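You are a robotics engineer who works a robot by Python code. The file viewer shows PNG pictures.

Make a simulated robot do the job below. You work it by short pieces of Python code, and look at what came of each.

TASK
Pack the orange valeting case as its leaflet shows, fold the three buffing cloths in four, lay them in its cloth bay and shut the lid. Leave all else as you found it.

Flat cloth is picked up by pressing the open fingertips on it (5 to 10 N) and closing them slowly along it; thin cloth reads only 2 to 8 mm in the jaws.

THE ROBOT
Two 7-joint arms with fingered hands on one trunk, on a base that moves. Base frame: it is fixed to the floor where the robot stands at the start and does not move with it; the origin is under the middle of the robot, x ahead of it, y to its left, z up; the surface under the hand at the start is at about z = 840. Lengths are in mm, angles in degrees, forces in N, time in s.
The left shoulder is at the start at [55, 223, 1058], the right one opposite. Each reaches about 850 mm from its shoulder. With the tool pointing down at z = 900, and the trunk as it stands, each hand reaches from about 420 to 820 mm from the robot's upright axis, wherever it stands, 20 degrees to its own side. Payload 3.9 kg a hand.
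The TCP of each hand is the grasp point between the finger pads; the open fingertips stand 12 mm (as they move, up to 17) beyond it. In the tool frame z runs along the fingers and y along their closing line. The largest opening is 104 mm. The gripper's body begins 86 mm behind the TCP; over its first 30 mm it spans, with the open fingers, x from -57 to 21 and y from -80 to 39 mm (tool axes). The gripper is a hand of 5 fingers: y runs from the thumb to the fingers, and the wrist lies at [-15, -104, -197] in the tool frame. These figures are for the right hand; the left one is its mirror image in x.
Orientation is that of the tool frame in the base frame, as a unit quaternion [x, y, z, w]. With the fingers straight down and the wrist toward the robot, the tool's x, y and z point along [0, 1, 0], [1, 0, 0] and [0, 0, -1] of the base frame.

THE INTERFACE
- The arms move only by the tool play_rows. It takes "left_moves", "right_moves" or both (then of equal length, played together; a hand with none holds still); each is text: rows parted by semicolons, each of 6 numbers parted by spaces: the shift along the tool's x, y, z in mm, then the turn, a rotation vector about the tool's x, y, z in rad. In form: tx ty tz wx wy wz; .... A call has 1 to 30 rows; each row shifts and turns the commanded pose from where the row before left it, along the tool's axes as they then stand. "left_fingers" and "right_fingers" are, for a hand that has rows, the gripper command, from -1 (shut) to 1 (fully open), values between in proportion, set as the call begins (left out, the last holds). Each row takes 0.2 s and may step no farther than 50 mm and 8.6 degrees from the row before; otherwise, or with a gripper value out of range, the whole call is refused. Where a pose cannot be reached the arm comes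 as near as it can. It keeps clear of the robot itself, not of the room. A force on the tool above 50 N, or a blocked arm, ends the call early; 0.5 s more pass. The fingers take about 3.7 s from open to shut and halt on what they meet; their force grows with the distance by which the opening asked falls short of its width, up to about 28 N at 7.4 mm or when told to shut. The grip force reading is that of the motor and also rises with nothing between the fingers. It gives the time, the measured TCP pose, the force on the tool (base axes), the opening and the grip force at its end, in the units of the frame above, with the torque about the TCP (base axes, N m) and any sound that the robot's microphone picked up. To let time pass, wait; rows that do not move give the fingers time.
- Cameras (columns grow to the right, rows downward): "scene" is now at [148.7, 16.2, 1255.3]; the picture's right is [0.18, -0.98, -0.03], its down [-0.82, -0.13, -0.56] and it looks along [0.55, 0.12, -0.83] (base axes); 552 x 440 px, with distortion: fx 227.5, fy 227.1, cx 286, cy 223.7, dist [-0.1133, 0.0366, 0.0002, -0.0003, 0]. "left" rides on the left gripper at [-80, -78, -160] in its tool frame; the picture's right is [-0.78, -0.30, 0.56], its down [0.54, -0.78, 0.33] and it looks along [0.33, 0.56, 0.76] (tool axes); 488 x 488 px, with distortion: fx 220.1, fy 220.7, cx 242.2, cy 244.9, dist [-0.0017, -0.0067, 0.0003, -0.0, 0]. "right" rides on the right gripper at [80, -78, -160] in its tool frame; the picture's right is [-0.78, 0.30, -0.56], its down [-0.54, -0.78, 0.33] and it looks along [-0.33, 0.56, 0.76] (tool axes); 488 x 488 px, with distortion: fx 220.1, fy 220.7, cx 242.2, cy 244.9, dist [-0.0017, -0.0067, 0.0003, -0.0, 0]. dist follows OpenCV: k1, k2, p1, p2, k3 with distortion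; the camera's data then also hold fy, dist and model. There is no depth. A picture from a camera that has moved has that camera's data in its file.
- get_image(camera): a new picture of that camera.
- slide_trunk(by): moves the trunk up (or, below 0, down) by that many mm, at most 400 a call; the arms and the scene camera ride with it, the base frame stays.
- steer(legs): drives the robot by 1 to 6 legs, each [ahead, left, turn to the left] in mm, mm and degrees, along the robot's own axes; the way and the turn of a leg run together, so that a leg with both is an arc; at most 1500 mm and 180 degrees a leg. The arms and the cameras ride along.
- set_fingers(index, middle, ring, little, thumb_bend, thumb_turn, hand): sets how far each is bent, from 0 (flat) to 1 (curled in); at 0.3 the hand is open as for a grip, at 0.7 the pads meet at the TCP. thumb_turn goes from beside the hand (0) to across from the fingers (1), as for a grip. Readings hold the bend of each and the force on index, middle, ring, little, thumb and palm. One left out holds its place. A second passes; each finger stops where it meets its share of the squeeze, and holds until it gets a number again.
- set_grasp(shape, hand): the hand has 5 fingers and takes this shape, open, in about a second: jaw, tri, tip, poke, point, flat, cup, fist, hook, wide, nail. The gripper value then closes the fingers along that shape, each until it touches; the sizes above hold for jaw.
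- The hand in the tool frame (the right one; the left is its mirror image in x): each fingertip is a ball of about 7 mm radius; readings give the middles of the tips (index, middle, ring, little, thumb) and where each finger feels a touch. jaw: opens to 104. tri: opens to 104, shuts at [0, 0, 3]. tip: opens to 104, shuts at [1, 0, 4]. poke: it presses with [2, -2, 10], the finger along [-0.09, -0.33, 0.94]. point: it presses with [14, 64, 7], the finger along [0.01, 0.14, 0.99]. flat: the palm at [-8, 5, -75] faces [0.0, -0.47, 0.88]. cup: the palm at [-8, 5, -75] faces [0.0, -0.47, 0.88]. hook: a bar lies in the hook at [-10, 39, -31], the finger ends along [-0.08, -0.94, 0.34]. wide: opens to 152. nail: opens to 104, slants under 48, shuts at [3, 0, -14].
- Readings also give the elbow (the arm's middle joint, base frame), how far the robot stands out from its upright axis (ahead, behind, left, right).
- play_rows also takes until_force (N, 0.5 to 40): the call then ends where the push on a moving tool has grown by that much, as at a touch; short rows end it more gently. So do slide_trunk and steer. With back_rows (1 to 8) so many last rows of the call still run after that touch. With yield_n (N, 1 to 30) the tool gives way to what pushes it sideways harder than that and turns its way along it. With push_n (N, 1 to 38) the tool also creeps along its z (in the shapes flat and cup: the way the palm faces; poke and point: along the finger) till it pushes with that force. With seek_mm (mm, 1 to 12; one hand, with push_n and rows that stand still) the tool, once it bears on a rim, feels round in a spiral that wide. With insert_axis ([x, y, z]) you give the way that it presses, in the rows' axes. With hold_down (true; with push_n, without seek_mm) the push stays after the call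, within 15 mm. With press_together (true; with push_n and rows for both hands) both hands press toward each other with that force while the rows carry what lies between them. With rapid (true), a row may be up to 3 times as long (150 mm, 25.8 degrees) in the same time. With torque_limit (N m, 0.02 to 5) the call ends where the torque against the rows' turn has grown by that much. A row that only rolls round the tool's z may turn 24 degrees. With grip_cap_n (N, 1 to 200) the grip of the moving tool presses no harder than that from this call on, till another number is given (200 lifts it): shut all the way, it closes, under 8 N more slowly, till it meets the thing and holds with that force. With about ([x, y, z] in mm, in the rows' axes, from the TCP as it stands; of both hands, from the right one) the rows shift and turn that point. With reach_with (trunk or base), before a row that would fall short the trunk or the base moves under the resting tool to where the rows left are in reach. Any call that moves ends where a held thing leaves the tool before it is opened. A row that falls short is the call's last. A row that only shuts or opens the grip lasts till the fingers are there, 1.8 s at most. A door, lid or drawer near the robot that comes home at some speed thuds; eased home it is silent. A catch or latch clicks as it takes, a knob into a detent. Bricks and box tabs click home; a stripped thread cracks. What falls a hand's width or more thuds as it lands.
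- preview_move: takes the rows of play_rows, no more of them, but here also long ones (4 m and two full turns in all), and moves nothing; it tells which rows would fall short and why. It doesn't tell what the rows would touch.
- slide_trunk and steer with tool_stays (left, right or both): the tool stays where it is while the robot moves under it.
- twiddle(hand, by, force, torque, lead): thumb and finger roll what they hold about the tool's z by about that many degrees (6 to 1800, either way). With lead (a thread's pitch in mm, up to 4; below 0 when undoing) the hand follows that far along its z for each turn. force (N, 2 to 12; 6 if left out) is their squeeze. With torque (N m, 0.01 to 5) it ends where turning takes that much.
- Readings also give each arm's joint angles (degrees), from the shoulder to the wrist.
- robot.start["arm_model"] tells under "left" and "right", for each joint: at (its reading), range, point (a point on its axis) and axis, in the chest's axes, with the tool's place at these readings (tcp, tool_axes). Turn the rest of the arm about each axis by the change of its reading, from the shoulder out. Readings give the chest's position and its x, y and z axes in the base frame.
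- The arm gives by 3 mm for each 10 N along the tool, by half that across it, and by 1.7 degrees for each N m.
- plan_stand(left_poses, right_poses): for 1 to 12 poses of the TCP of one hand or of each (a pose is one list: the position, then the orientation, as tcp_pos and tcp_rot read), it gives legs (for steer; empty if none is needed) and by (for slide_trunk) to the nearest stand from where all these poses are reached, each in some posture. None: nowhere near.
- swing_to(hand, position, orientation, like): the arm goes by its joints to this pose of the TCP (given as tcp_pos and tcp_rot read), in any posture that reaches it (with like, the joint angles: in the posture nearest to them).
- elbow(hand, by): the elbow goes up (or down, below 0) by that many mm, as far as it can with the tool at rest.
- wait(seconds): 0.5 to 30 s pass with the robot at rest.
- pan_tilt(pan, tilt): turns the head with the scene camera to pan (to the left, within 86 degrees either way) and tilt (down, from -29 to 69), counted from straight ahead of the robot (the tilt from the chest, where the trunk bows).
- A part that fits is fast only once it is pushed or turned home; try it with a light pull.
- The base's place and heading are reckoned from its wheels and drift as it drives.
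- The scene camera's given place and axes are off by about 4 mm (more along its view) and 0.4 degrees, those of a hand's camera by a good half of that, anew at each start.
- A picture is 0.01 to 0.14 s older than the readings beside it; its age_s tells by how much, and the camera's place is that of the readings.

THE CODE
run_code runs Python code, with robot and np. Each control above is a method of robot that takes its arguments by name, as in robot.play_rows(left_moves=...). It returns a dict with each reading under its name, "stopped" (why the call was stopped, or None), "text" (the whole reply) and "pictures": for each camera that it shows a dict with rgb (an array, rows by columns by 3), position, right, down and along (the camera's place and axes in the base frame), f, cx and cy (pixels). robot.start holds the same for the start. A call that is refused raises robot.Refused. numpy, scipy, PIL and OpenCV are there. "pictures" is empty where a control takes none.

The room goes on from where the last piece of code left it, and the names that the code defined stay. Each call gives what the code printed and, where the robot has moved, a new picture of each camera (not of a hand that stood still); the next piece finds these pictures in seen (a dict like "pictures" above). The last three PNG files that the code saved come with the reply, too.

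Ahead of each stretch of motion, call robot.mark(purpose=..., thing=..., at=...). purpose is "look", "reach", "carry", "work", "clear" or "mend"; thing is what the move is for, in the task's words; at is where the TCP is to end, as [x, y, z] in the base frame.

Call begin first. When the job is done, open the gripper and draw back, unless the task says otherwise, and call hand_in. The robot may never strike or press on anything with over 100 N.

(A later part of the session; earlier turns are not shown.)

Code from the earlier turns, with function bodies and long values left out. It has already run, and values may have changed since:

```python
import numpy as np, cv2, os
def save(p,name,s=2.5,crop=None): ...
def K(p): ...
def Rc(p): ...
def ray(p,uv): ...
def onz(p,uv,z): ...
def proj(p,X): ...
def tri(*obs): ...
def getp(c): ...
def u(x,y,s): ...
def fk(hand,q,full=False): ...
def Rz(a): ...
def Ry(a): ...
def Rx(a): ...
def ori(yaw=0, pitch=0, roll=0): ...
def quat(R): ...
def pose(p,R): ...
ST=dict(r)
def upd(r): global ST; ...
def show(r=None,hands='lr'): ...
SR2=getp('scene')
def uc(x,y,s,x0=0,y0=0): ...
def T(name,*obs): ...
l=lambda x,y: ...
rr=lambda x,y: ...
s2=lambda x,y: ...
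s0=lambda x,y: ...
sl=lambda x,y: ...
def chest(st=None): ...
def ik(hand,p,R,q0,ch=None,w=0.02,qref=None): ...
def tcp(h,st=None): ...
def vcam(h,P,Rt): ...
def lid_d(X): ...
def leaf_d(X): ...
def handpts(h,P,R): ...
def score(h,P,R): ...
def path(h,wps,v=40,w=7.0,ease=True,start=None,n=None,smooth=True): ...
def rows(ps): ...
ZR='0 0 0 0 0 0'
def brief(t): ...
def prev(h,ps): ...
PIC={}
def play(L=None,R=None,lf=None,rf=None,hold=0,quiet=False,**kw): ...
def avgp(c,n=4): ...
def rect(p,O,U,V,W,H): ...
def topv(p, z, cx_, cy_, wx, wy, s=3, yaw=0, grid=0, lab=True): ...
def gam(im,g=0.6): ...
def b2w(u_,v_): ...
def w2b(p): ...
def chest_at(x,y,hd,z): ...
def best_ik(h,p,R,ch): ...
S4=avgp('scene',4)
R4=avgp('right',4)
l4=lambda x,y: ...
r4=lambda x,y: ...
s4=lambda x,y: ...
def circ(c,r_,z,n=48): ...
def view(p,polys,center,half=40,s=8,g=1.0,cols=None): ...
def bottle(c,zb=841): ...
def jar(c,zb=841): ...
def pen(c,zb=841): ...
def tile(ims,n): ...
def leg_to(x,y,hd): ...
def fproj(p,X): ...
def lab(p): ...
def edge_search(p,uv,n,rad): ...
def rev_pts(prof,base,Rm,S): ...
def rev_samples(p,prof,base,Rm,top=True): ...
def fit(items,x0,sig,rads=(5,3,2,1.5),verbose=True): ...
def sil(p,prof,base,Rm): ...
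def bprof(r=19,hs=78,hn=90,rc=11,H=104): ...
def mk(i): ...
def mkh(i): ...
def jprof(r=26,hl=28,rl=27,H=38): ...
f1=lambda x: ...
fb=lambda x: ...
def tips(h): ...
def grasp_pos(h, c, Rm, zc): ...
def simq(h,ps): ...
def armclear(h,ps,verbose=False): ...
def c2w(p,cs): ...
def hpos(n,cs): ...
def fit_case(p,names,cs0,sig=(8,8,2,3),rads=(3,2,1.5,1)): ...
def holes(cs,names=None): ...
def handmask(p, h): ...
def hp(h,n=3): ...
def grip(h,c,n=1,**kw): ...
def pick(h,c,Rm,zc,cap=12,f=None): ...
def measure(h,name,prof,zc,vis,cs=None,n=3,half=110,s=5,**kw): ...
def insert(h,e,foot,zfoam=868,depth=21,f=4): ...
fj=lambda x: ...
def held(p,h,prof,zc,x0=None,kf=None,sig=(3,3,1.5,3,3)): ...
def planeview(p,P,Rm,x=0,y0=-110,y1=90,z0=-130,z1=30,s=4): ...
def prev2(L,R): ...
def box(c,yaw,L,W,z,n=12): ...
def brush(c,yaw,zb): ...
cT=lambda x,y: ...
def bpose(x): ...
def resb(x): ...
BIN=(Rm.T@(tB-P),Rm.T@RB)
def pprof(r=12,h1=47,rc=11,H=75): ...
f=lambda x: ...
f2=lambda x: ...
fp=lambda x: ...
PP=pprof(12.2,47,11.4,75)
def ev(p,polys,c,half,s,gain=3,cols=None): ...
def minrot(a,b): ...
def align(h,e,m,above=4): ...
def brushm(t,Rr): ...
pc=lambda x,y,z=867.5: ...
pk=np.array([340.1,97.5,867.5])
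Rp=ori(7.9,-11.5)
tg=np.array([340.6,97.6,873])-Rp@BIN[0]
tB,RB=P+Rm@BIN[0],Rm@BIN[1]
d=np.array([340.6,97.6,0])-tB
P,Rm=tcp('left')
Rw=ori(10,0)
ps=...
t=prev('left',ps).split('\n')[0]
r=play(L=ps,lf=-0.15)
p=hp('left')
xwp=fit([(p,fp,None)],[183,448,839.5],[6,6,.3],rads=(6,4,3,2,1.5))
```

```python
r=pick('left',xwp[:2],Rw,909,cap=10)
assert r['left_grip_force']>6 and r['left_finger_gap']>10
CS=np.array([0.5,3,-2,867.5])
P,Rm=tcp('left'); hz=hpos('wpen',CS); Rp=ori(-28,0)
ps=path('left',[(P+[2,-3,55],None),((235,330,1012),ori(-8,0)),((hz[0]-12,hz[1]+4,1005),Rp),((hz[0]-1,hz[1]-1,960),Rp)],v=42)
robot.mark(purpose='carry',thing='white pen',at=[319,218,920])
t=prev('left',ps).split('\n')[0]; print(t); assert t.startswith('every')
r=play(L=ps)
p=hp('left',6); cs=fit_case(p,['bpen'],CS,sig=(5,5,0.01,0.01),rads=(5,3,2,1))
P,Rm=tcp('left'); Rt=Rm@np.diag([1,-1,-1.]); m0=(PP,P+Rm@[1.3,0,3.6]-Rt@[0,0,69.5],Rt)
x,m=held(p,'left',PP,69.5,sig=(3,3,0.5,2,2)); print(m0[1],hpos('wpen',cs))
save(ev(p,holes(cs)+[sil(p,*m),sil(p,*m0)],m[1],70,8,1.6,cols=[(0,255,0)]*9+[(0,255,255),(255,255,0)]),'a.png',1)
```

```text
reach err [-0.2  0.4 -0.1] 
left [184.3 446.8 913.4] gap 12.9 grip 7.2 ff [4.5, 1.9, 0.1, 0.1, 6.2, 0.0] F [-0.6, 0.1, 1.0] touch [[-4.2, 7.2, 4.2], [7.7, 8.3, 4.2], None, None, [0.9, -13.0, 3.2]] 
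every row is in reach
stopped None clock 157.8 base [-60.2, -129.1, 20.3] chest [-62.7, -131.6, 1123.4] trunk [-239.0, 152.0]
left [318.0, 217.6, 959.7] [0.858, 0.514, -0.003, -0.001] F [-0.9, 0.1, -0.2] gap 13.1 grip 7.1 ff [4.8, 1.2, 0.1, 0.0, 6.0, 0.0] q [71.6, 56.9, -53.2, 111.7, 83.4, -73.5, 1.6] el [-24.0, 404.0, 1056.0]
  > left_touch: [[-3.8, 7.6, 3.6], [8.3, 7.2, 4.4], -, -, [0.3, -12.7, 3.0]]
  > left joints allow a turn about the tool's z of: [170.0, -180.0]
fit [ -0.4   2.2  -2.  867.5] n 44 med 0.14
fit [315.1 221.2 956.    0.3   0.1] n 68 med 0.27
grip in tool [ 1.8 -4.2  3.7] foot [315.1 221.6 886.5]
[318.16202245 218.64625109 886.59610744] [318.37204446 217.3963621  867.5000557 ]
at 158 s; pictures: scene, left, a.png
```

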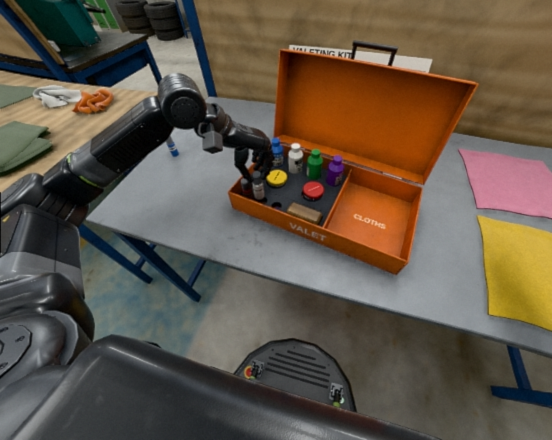

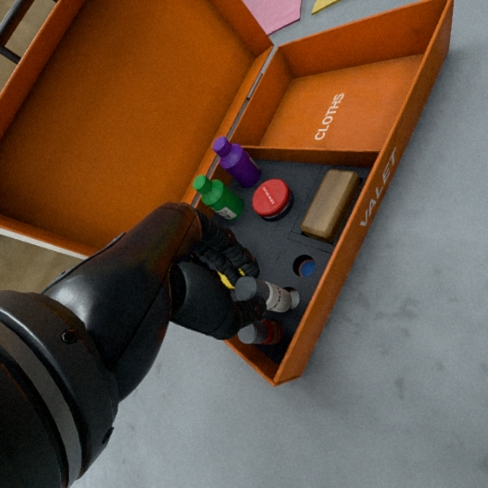

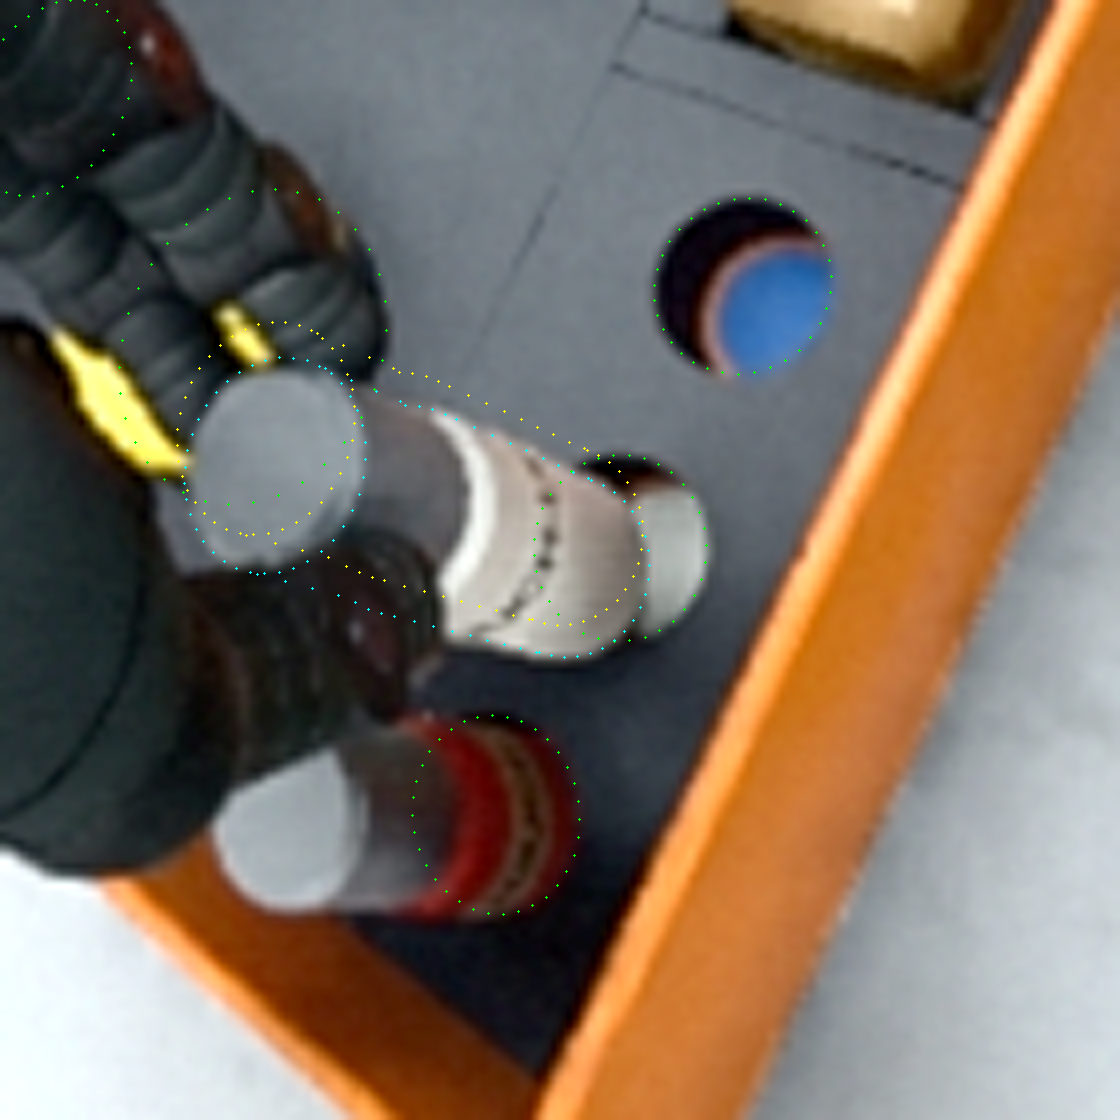

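```python
CS=cs.copy(); e=hpos('wpen',cs)-m[1]
z=insert('left',e,m[1],f=3); assert z<852
robot.mark(purpose='clear',thing='white pen',at=[320,214,965])
grip('left',-0.3)
P,Rm=tcp('left'); Rw=ori(45,0)
ps=path('left',[(P+[0,0,40],None),((300,380,985),ori(5,0)),((322,590,968),Rw),((330,627,942),Rw)],v=45,w=8)
t=prev('left',ps).split('\n')[0]; print(t,armclear('left',ps)[-3:]); assert t.startswith('every')
robot.mark(purpose='reach',thing='blue pen',at=[330,627,913])
r=play(L=ps,lf=-0.15)
p=hp('left'); xbp=fit([(p,fp,None)],[330,627,839.5],[6,6,.3],rads=(6,4,3,2,1.5))
save(view(p,[sil(p,*fp(xbp))],xbp+[0,0,50],50,6),'a.png',1)
```

```text
stopped: stopped in row 10 (left hand): | foot z 846.8 tcp [321.1 214.  920. ] F [-1.0, 0.4, 0.7] el [-29.0, 402.0, 1044.0]
left gap 34.3 grip 0.0 ff [0.0, 0.0, 0.1, 0.0, 0.1, 0.0] F [-0.8, 0.4, -0.1] touch None t 161.9 
every row is in reach [(364, 1086, 0), (373, 1084, 0), (376, 1083, 0)]
stopped None clock 165.8 base [-60.2, -129.1, 20.3] chest [-62.9, -130.7, 1124.0] trunk [-239.0, 152.0]
left [329.9, 625.8, 940.6] [0.384, 0.924, 0.002, 0.001] F [-0.7, 0.3, 0.0] gap 42.2 grip 0.0 ff [0.0, 0.0, 0.0, 0.1, 0.0, 0.0] q [78.9, 54.8, -52.1, 51.8, 56.6, -67.3, 17.0] el [-7.0, 402.0, 1078.0]
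  > left joints allow a turn about the tool's z of: [40.0, -60.0]
fit [332.2 630.4 839.5] n 99 med 0.16
at 166 s; pictures: scene, left, a.png
```

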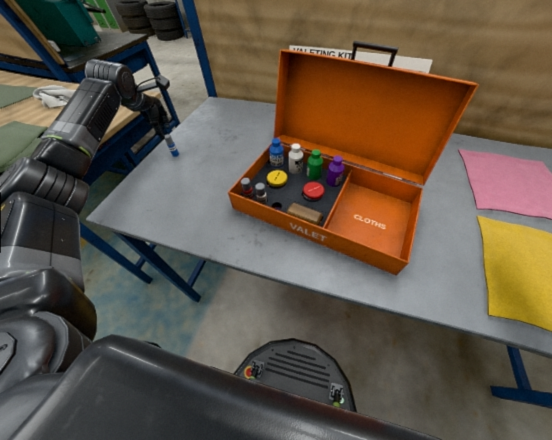

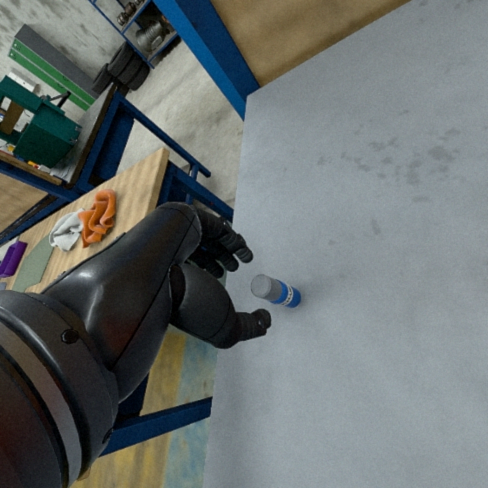

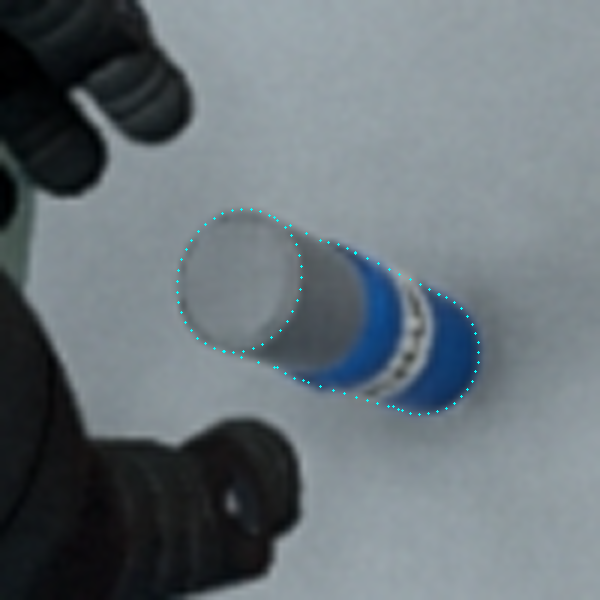

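```python
r=pick('left',xbp[:2],Rw,909,cap=10)
assert r['left_grip_force']>5 and r['left_finger_gap']>9
P,Rm=tcp('left'); hz=hpos('bpen',CS); Rp=ori(-28,0)
ps=path('left',[(P+[0,-4,50],None),((305,400,1015),ori(5,0)),((hz[0]-4,hz[1]+22,1018),Rp),((hz[0],hz[1]-2,960),Rp)],v=45,w=8)
robot.mark(purpose='carry',thing='blue pen',at=[326,173,920])
t=prev('left',ps).split('\n')[0]; print(t); assert t.startswith('every')
r=play(L=ps)
p=hp('left',6); cs=CS.copy()
x,m=held(p,'left',PP,69.5,sig=(3,3,0.5,2,2)); print(hpos('bpen',cs)-m[1])
save(np.hstack([ev(p,[],m[1],45,8,2.2),ev(p,holes(cs)+[sil(p,*m)],m[1],45,8,2.2,cols=[(0,255,0)]*9+[(0,255,255),(255,255,0)])]),'a.png',1)
```

```text
reach err [-0.2 -0.3 -0.3] 
left [333.2 628.9 913.4] gap 13.4 grip 7.1 ff [4.9, 1.7, 0.0, 0.0, 6.4, 0.0] F [-0.9, 0.0, 0.3] touch [[-4.1, 9.4, 3.8], [7.6, 8.1, 3.9], None, None, [0.6, -12.0, 3.6]] 
every row is in reach
stopped None clock 173.9 base [-60.2, -129.1, 20.3] chest [-62.9, -131.8, 1124.4] trunk [-239.0, 152.0]
left [326.0, 173.2, 960.6] [0.857, 0.515, 0.002, 0.001] F [-0.6, 0.1, -0.3] gap 12.4 grip 6.4 ff [5.2, 2.4, 0.0, 0.0, 6.4, 0.0] q [72.2, 51.5, -54.5, 115.0, 77.9, -74.7, 9.5] el [4.0, 393.0, 1049.0]
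  > left_touch: [[-4.6, 9.6, 4.4], [6.9, 8.3, 4.0], -, -, [1.0, -11.7, 3.5]]
  > left joints allow a turn about the tool's z of: [180.0, -180.0]
fit [324.9 174.7 954.9   1.4  -1. ] n 69 med 0.16
grip in tool [ 0.8 -1.7  5.7] foot [326.1 176.4 885.4]
[ -1.14732381  -1.35228671 -17.90589145]
at 174 s; pictures: scene, left, a.png
```

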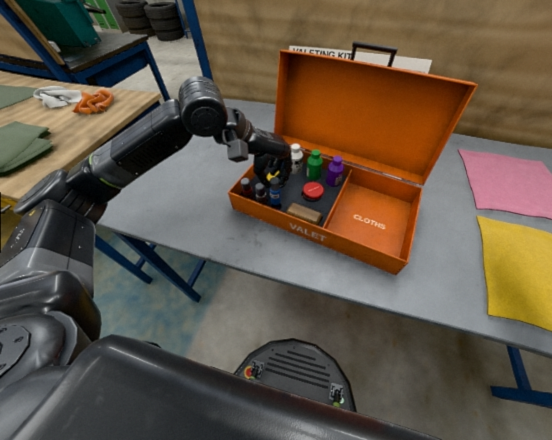

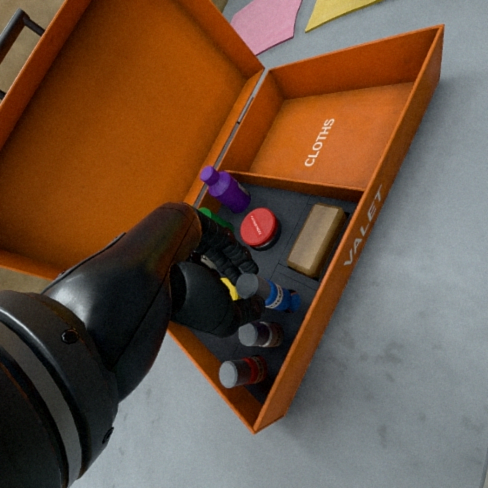

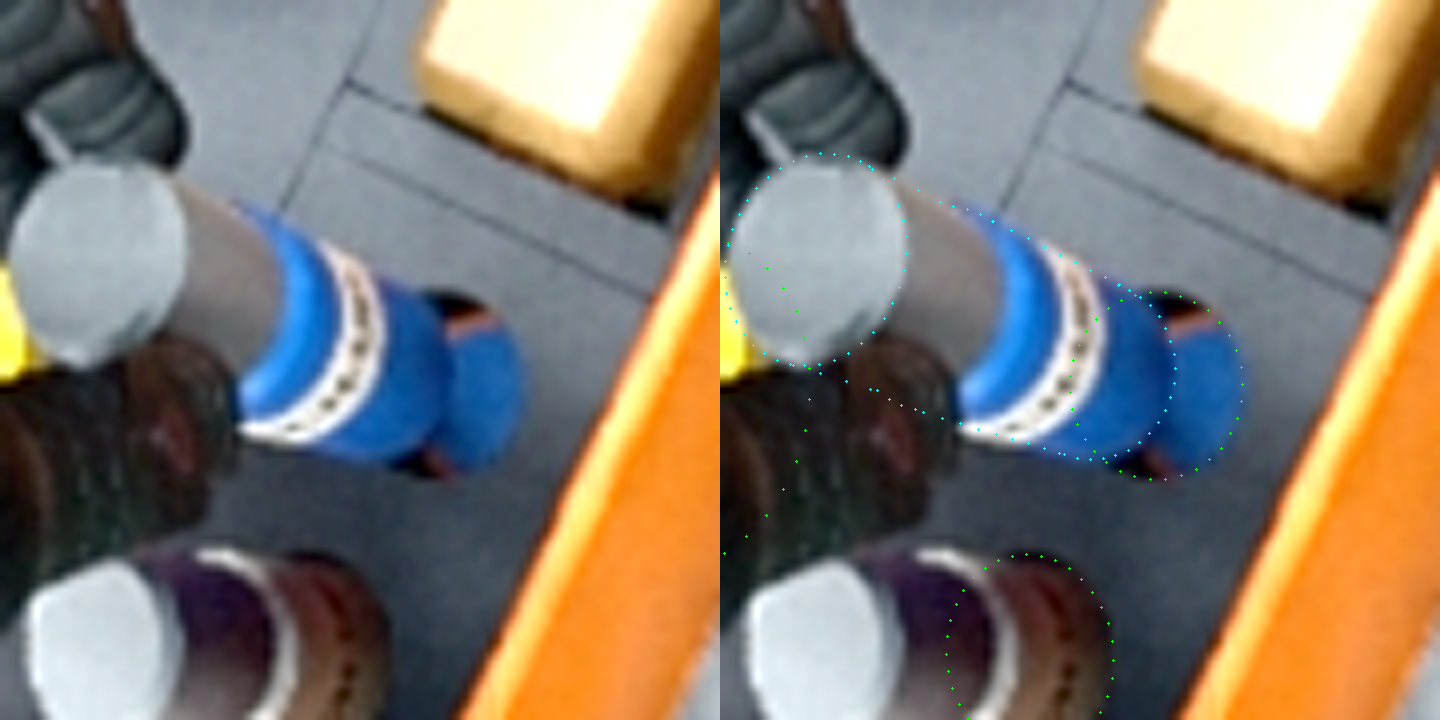

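```python
z=insert('left',np.array([-0.7,-1.4,0]),np.array([325.5,176.4,886.7]),f=3); assert z<852
robot.mark(purpose='clear',thing='blue pen',at=[325,172,965])
grip('left',-0.3)
print(ST['left_fingertips'],ST['robot x, y, heading'])
save(R4,'a.png',10,(255,335,335,425)); save(SR2,'b.png',10,(265,145,325,195)); save(S4,'c.png',10,(490,220,552,290))
```

```text
stopped: stopped in row 10 (left hand): | foot z 846.4 tcp [325.6 172.4 920.3] F [-0.5, 0.4, -0.5] el [-6.0, 392.0, 1032.0]
left gap 34.3 grip 0.1 ff [0.0, 0.0, 0.0, 0.0, 0.1, 0.0] F [-0.6, 0.3, -0.2] touch None t 178.0 
[[-6.0, 24.1, 4.0], [10.4, 24.6, 3.6], [28.2, 25.6, -0.3], [41.7, 27.4, -13.3], [0.2, -27.7, 3.3]] [-60.2, -129.1, 20.3]
at 178 s; pictures: scene, left, a.png, b.png, c.png
```

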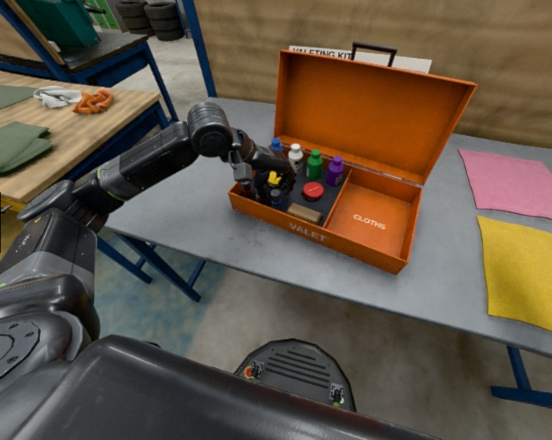

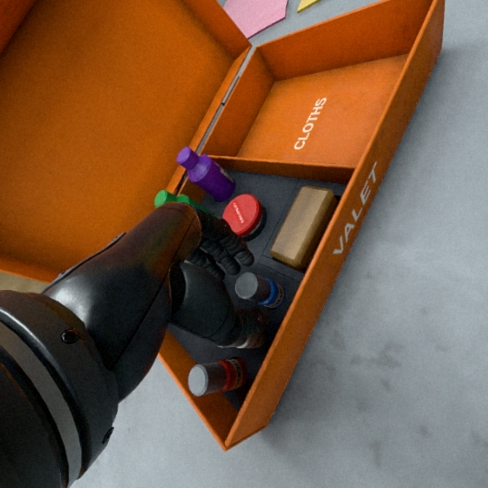

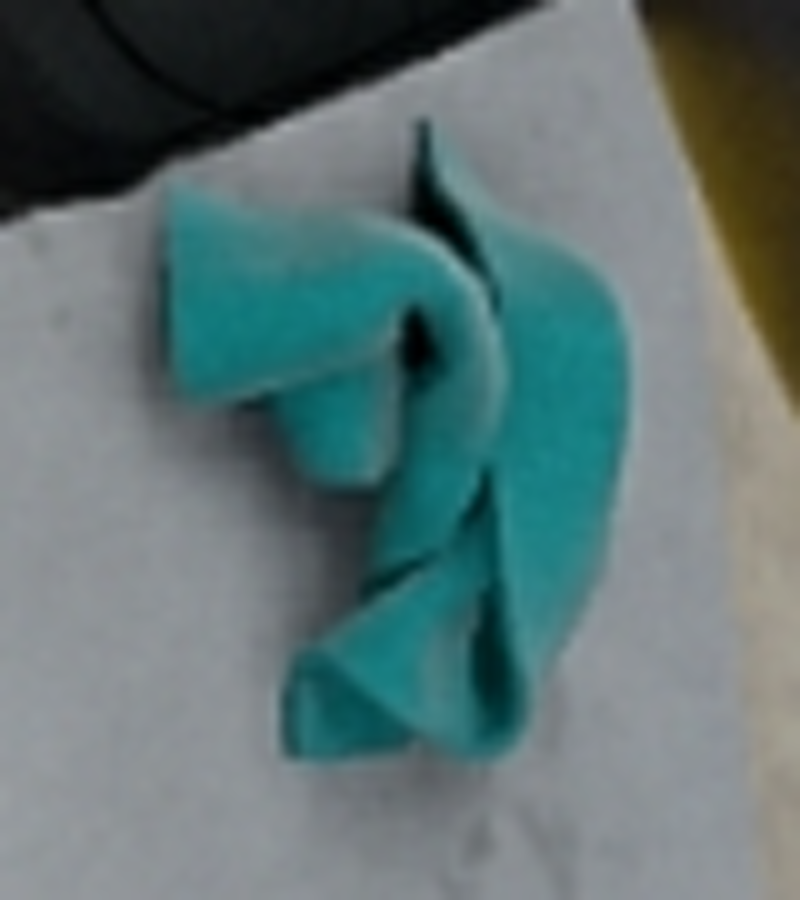

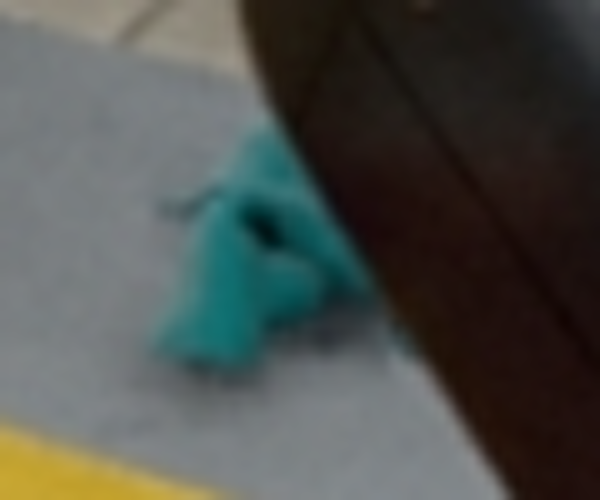

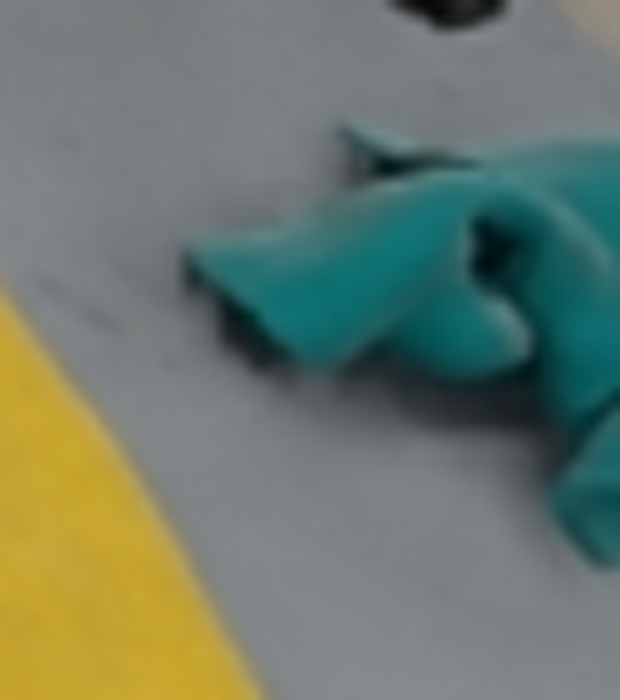

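```python
P,Rm=tcp('left')
ps=path('left',[(P+[0,0,45],None),((300,215,1010),ori(18,0))],v=40,w=8)
r=play(L=ps,quiet=True)
robot.mark(purpose='reach',thing='yellow buffing cloth',at=[470,-345,1110])
r=upd(robot.slide_trunk(by=110)); 
S12=avgp('scene',3); save(view(S12,[],(400,150,870),110,5),'a.png',1)
x,y=b2w(-125,-590); lg=leg_to(x,y,14.5); print(lg)
r=upd(robot.steer(legs=[lg]))
r=upd(robot.pan_tilt(pan=0,tilt=52)); show(r)
S13=avgp('scene',4); L13=hp('left'); R13=hp('right'); save(S13,'s.png',3)
```

```text
[-17.6, -487.3, -5.8]
stopped None clock 187.1 base [62.2, -598.7, 13.7] chest [40.1, -606.6, 1236.3] trunk [-350.0, 41.0]
left [460.1, -296.6, 1119.7] [0.631, 0.776, -0.001, -0.001] F [-1.0, 0.4, 0.1] gap 34.7 grip 0.1 ff [0.1, 0.1, 0.1, 0.0, 0.0, 0.0] q [65.5, 44.8, -42.0, 120.6, 54.4, -104.2, 51.3] el [191.0, -111.0, 1148.0]
right [538.4, -852.8, 1168.8] [0.631, 0.776, 0.001, -0.001] F [-0.1, 0.3, 0.0] gap 38.2 grip 0.1 ff [0.1, 0.1, 0.0, 0.1, 0.0, 0.1] q [74.3, 80.0, -45.2, 121.8, 78.2, -88.3, 40.4] el [278.0, -1107.0, 1231.0]
at 187 s; pictures: scene, right, left, a.png, s.png
```

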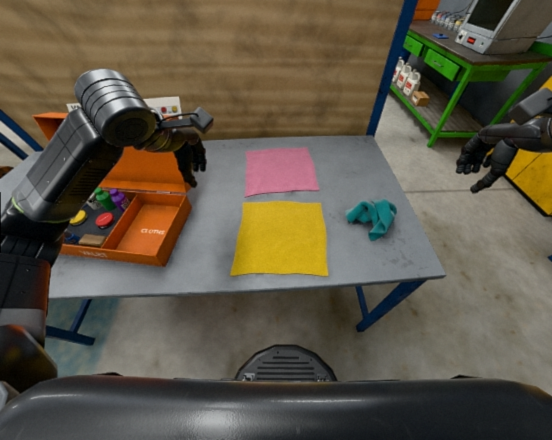

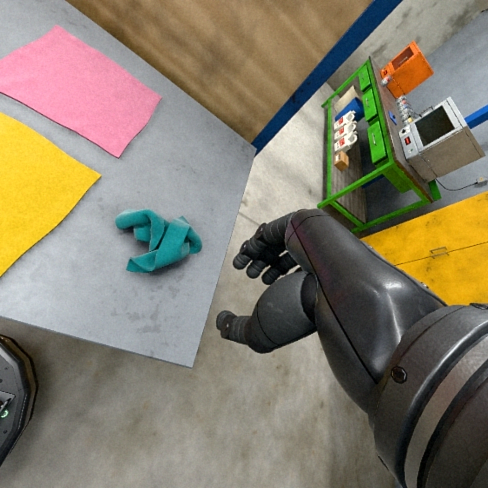

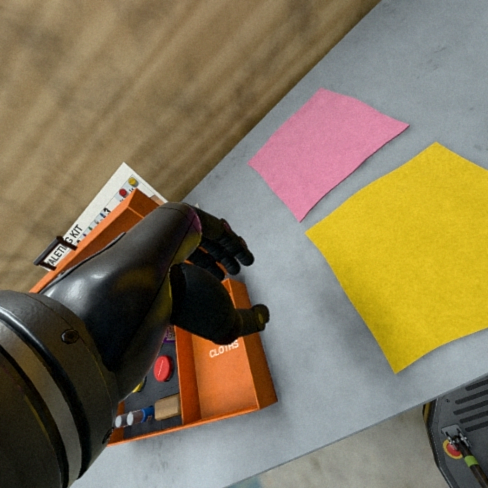

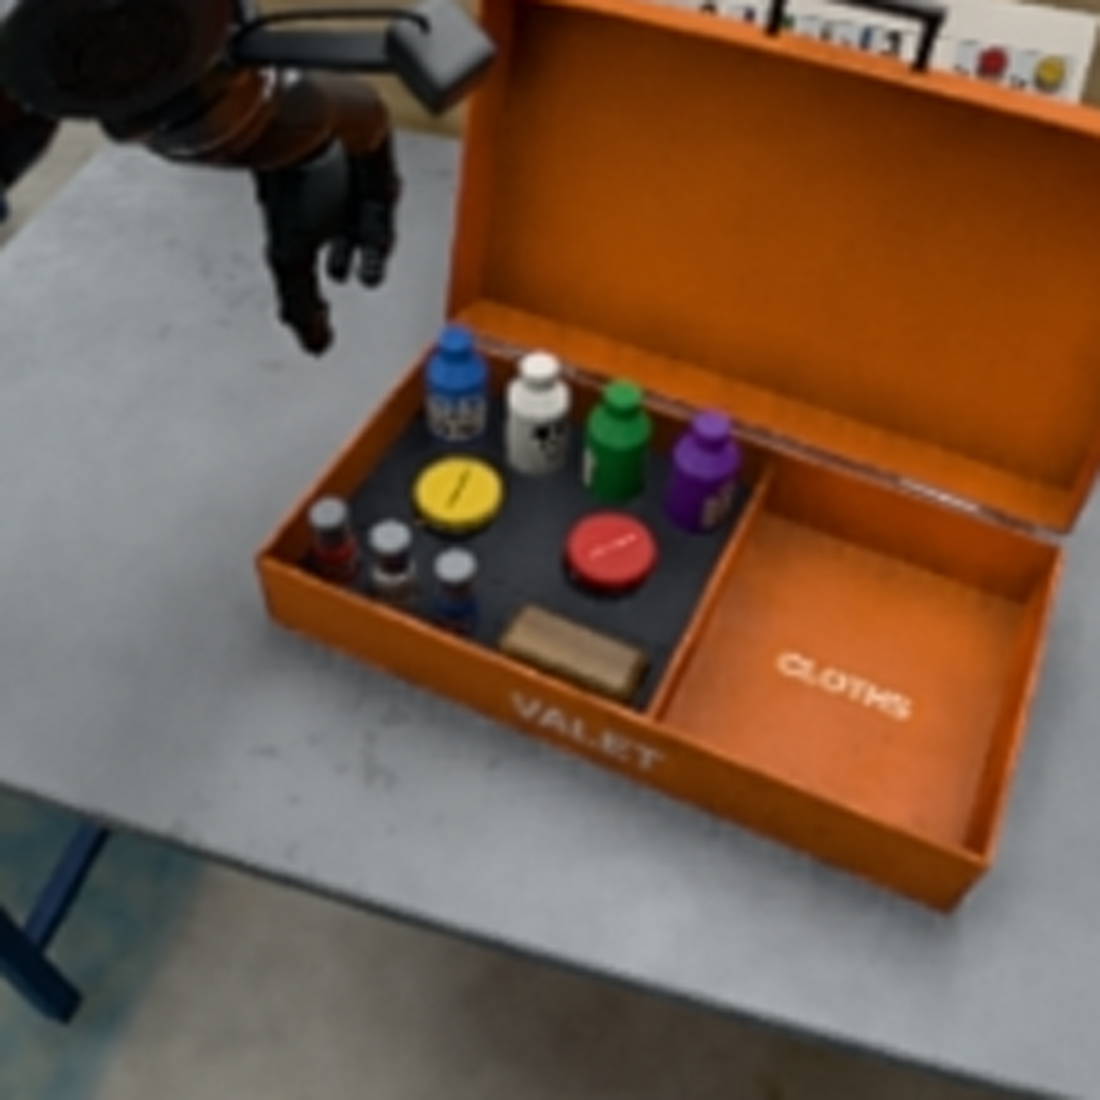

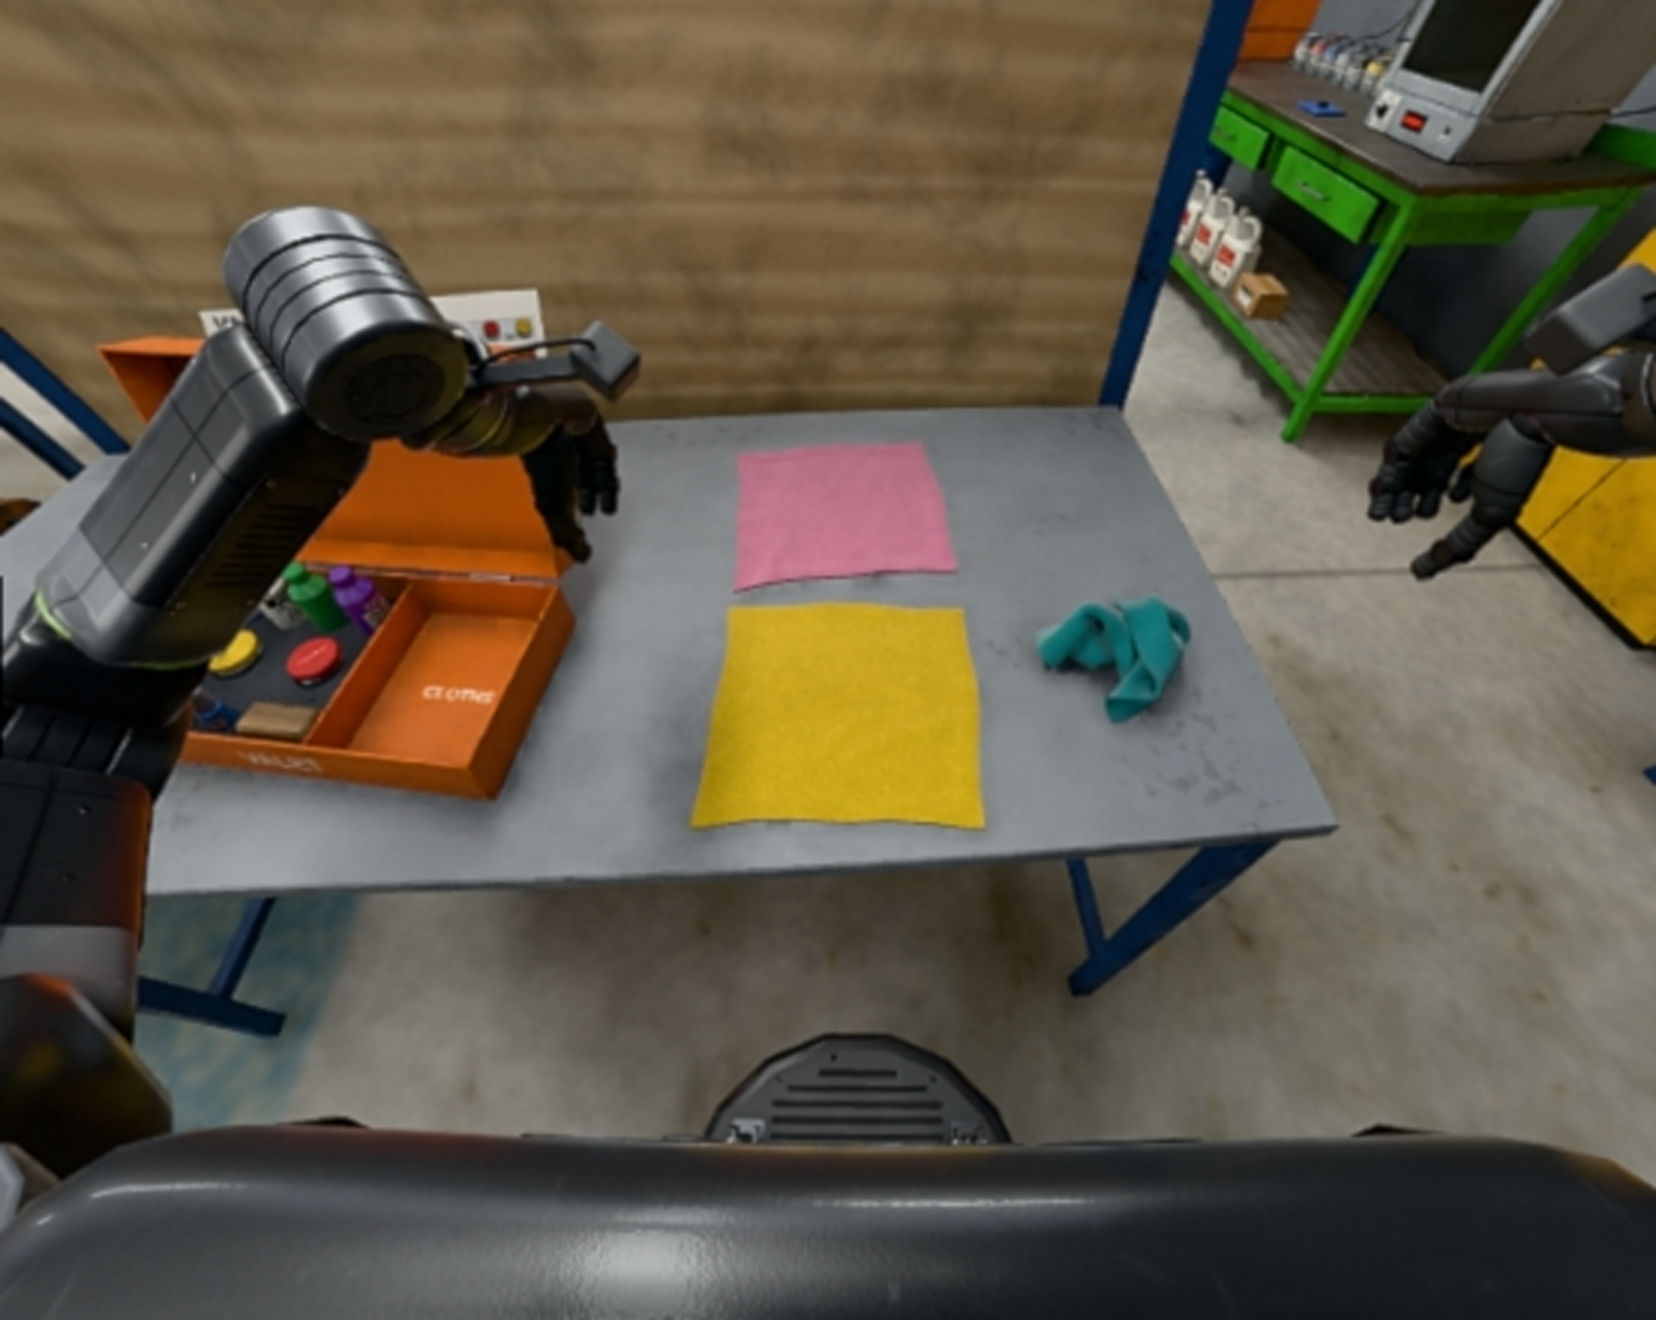

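```python
HSVR={'yellow':((18,120,70),(34,255,255)),'pink':((150,50,90),(178,200,255)),'teal':((78,70,15),(98,255,255))}
def cmask(im,col):
    m=cv2.inRange(cv2.cvtColor(im,cv2.COLOR_RGB2HSV),*HSVR[col]); m=cv2.morphologyEx(m,cv2.MORPH_OPEN,np.ones((3,3),np.uint8)); return cv2.morphologyEx(m,cv2.MORPH_CLOSE,np.ones((5,5),np.uint8))
def outline(p,col,c,z=842,W=500,s=2):
    im=topv(p,z,c[0],c[1],W,W,s); m=cmask(im,col); cs_,_=cv2.findContours(m,cv2.RETR_EXTERNAL,cv2.CHAIN_APPROX_NONE); k=max(cs_,key=cv2.contourArea)[:,0,:]
    return np.c_[c[0]+W/2-(k[:,1]+.5)/s,c[1]+W/2-(k[:,0]+.5)/s]
def corners(o,yaw):
    q=o@Rz(yaw)[:2,:2]; return {n:o[np.argmax(q@np.array(d))].round(1) for n,d in (('FL',(1,1)),('FR',(1,-1)),('NR',(-1,-1)),('NL',(-1,1)))}
for p in (S13,L13,R13): print(corners(outline(p,'yellow',(530,-460)),14))
save(np.hstack([topv(p,842,530,-460,360,360,1.6,yaw=14,grid=20) for p in (S13,L13,R13)]),'a.png',1)
save(view(R13,[],(160,240),55,10,g=0.8),'b.png',1)
```

```text
{'FL': array([ 634.2, -302.2]), 'FR': array([ 697.8, -567.8]), 'NR': array([ 427.8, -629.8]), 'NL': array([ 362.2, -362.8])}
{'FL': array([ 633.8, -299.2]), 'FR': array([ 702.8, -569.8]), 'NR': array([ 398.8, -489.2]), 'NL': array([ 359.2, -362.2])}
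{'FL': array([ 657.2, -379.8]), 'FR': array([ 700.2, -570.2]), 'NR': array([ 454.2, -628.8]), 'NL': array([ 454.2, -627.2])}
at 187 s; pictures: a.png, b.png
```

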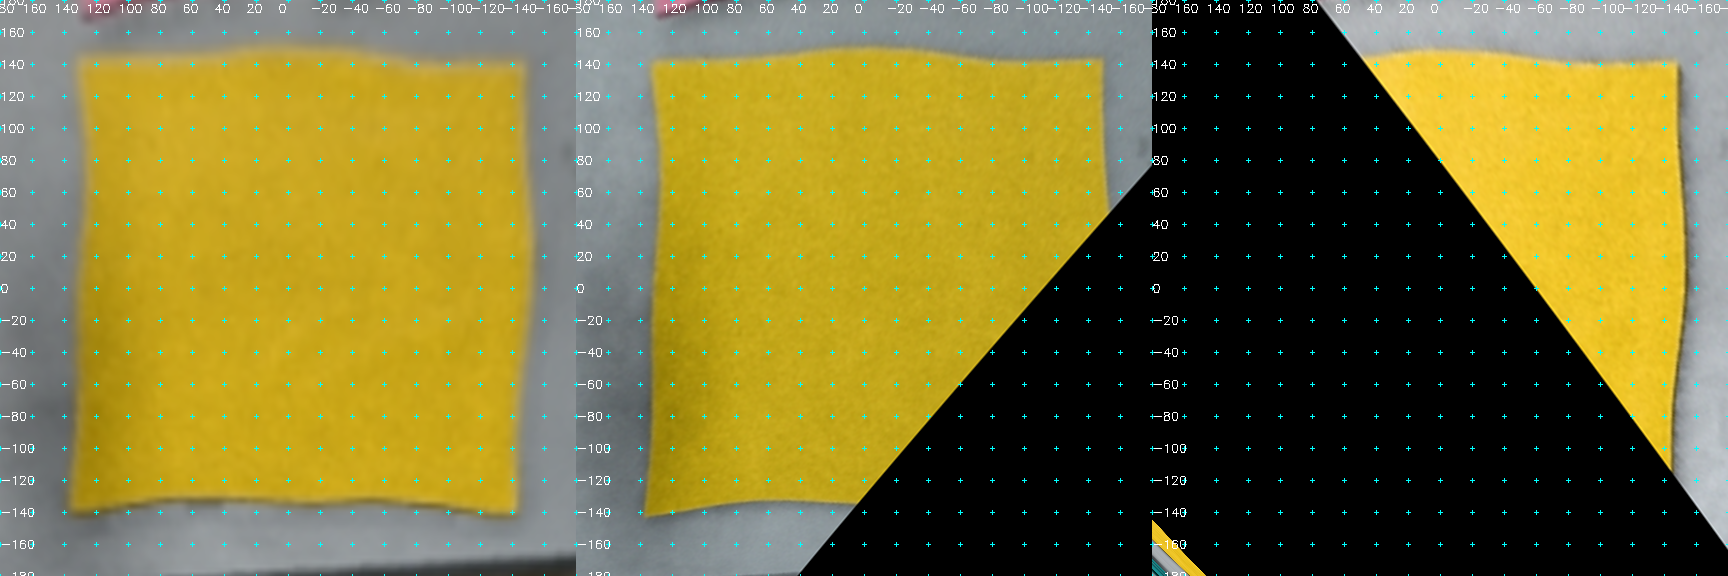

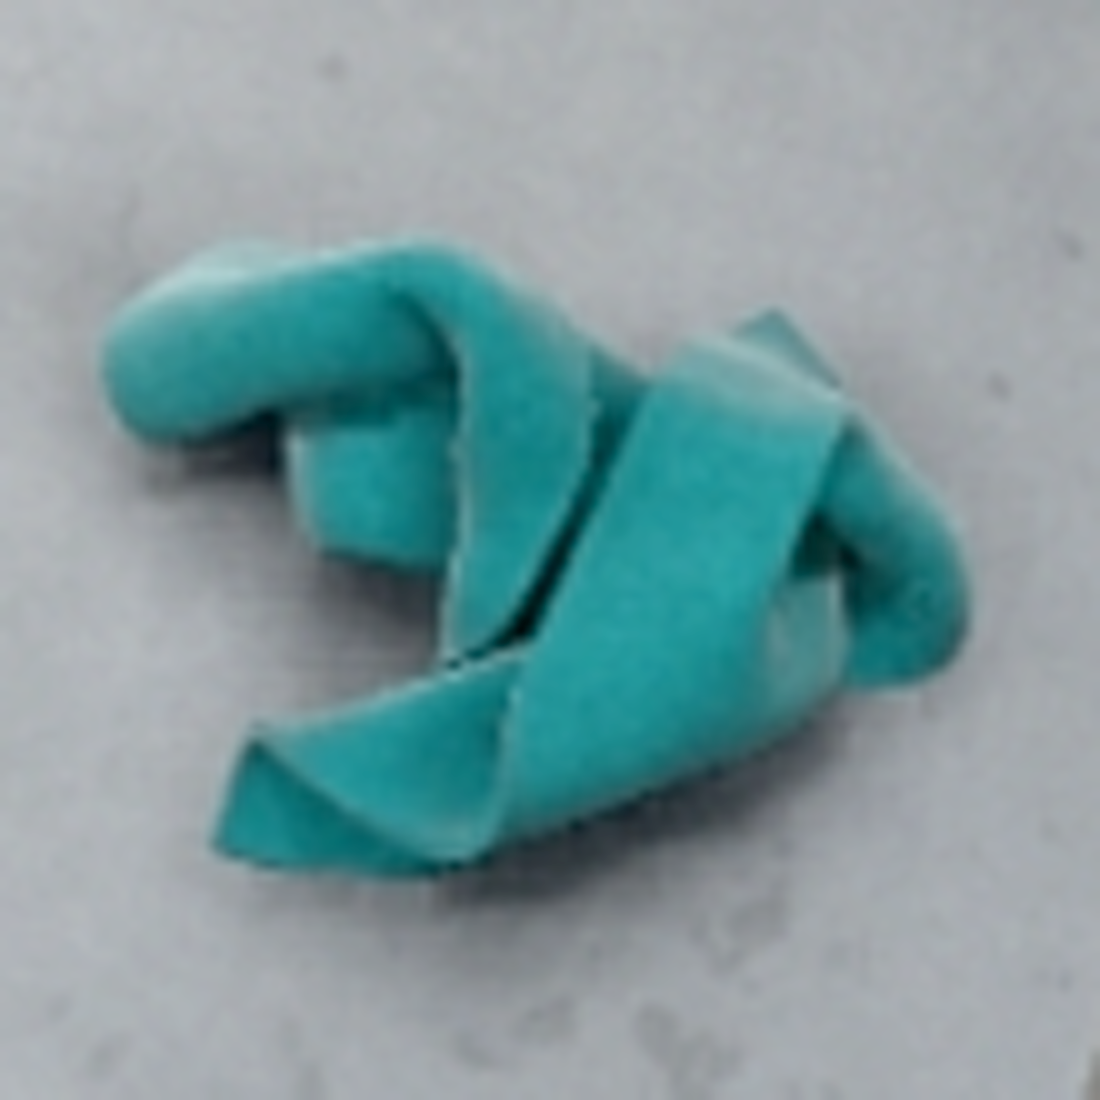

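```python
def fr(c,yaw):
    return lambda a,b,z=0:np.array([c[0],c[1],0.])+Rz(yaw)@np.array([a,b,z],float)
def both(wl,wr,v=40,w=7,**k):
    a,b=path('left',wl,v=v,w=w,**k),path('right',wr,v=v,w=w,**k); n=max(len(a),len(b))-1
    k.pop('n',None)
    return path('left',wl,v=v,w=w,n=n,**k),path('right',wr,v=v,w=w,n=n,**k)
F=fr((530,-460),14); Rc_=ori(14,0)
pl,pr=both([(F(0,118,930),Rc_),(F(3,110,860),Rc_)],[(F(0,-150,930),Rc_),(F(3,-131,860),Rc_)],v=45)
t=prev2(pl,pr); print(t); assert t.startswith('every')
robot.mark(purpose='reach',thing='yellow buffing cloth',at=F(3,110,853).round().tolist())
r=play(L=pl,R=pr,lf=0.0,rf=0.0)
print(F(3,110,860)-tcp('left')[0],F(3,-131,860)-tcp('right')[0])
print(tips('left').round(1),tips('right').round(1))
```

```text
every row is in reach
stopped None clock 190.7 base [62.2, -598.7, 13.7] chest [40.7, -605.4, 1236.4] trunk [-350.0, 41.0]
left [507.0, -353.1, 859.6] [0.616, 0.788, -0.002, 0.002] F [-0.8, 0.2, 0.0] gap 49.6 grip 0.0 ff [0.0, 0.0, 0.0, 0.1, 0.0, 0.0] q [42.1, 34.7, -60.5, 104.9, 21.1, -76.6, 59.6] el [171.0, -166.0, 1035.0]
right [564.8, -586.1, 859.9] [0.614, 0.789, 0.0, -0.001] F [-0.3, 0.5, 0.4] gap 49.1 grip 0.1 ff [0.1, 0.1, 0.0, 0.0, 0.0, 0.1] q [52.5, 33.8, -74.3, 103.3, 24.3, -75.2, 69.1] el [391.0, -920.0, 1067.0]
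  > left joints allow a turn about the tool's z of: [210.0, -60.0]
  > right joints allow a turn about the tool's z of: [120.0, -210.0]
[-0.70052134  0.55829558  0.4       ] [-0.1973445  -0.28297446  0.1       ]
[[ 540.3 -350.5  854.8]
 [ 536.4 -334.6  855.7]
 [ 531.5 -317.6  859.8]
 [ 531.  -303.9  871.9]
 [ 474.8 -361.9  856.2]] [[ 594.9 -572.   855.7]
 [ 599.6 -589.1  856.2]
 [ 603.5 -604.8  860.2]
 [ 609.1 -618.7  871.9]
 [ 531.5 -594.9  856.5]]
at 191 s; pictures: scene, right, left
```

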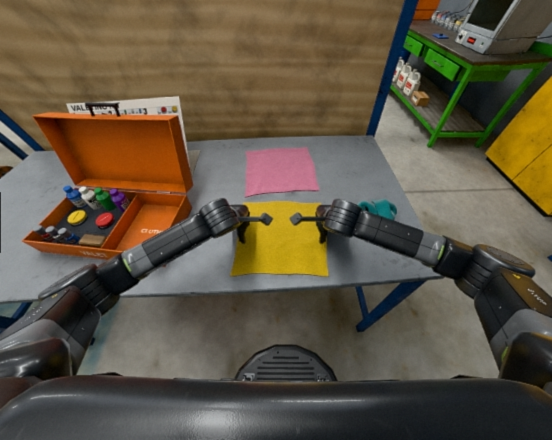

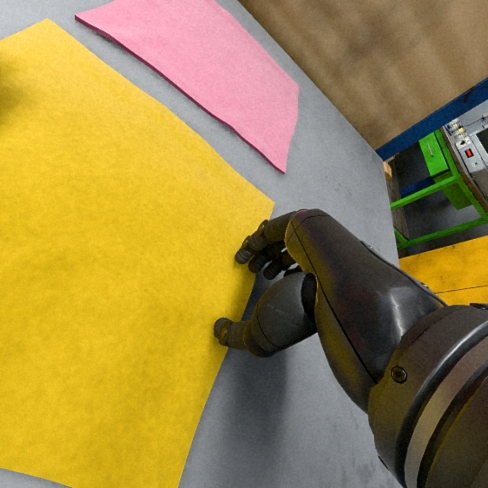

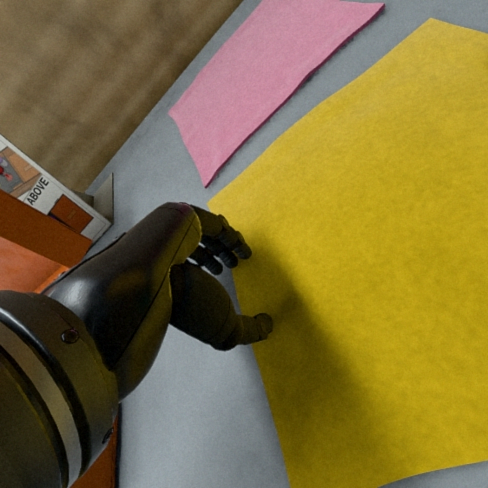

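```python
def still(hs,n,f=None,**kw):
    a={}
    for h in hs:
        a[h+'_moves']=';'.join([ZR]*n)
        if f is not None: a[h+'_fingers']=f
    r=upd(robot.play_rows(**a,**kw)); PIC.update(r['pictures'])
    for h in hs: print(h,r[h+'_tcp_pos'],'gap',r[h+'_finger_gap'],'grip',r[h+'_grip_force'],'ff',r[h+'_finger forces'],'F',r[h+'_force'],'tips',r[h+'_fingertips'][0],r[h+'_fingertips'][1],r[h+'_fingertips'][4])
    print('t',r['clock'],r['stopped'] or '',[l for l in brief(r['text']).split('\n') if 'touch' not in l and 'allow' not in l and 'mean' not in l]); return r
LR=['left','right']
robot.mark(purpose='work',thing='yellow buffing cloth',at=F(3,110,852).round().tolist())
r=still(LR,6,push_n=7)
```

```text
left [507.5, -352.9, 854.2] gap 50.7 grip 0.0 ff [0.0, 0.0, 0.0, 0.0, 0.0, 0.0] F [-1.3, 0.9, 6.8] tips [-5.5, 32.9, 4.8] [10.9, 33.0, 3.8] [-0.7, -33.4, 3.4]
right [565.7, -585.7, 854.1] gap 51.3 grip 0.1 ff [0.0, 0.1, 0.0, 0.1, 0.0, 0.0] F [0.3, -0.1, 6.9] tips [6.3, 32.7, 4.2] [-11.5, 33.0, 3.6] [-0.4, -34.4, 3.4]
t 192.2  []
at 192 s; pictures: scene, right, left
```

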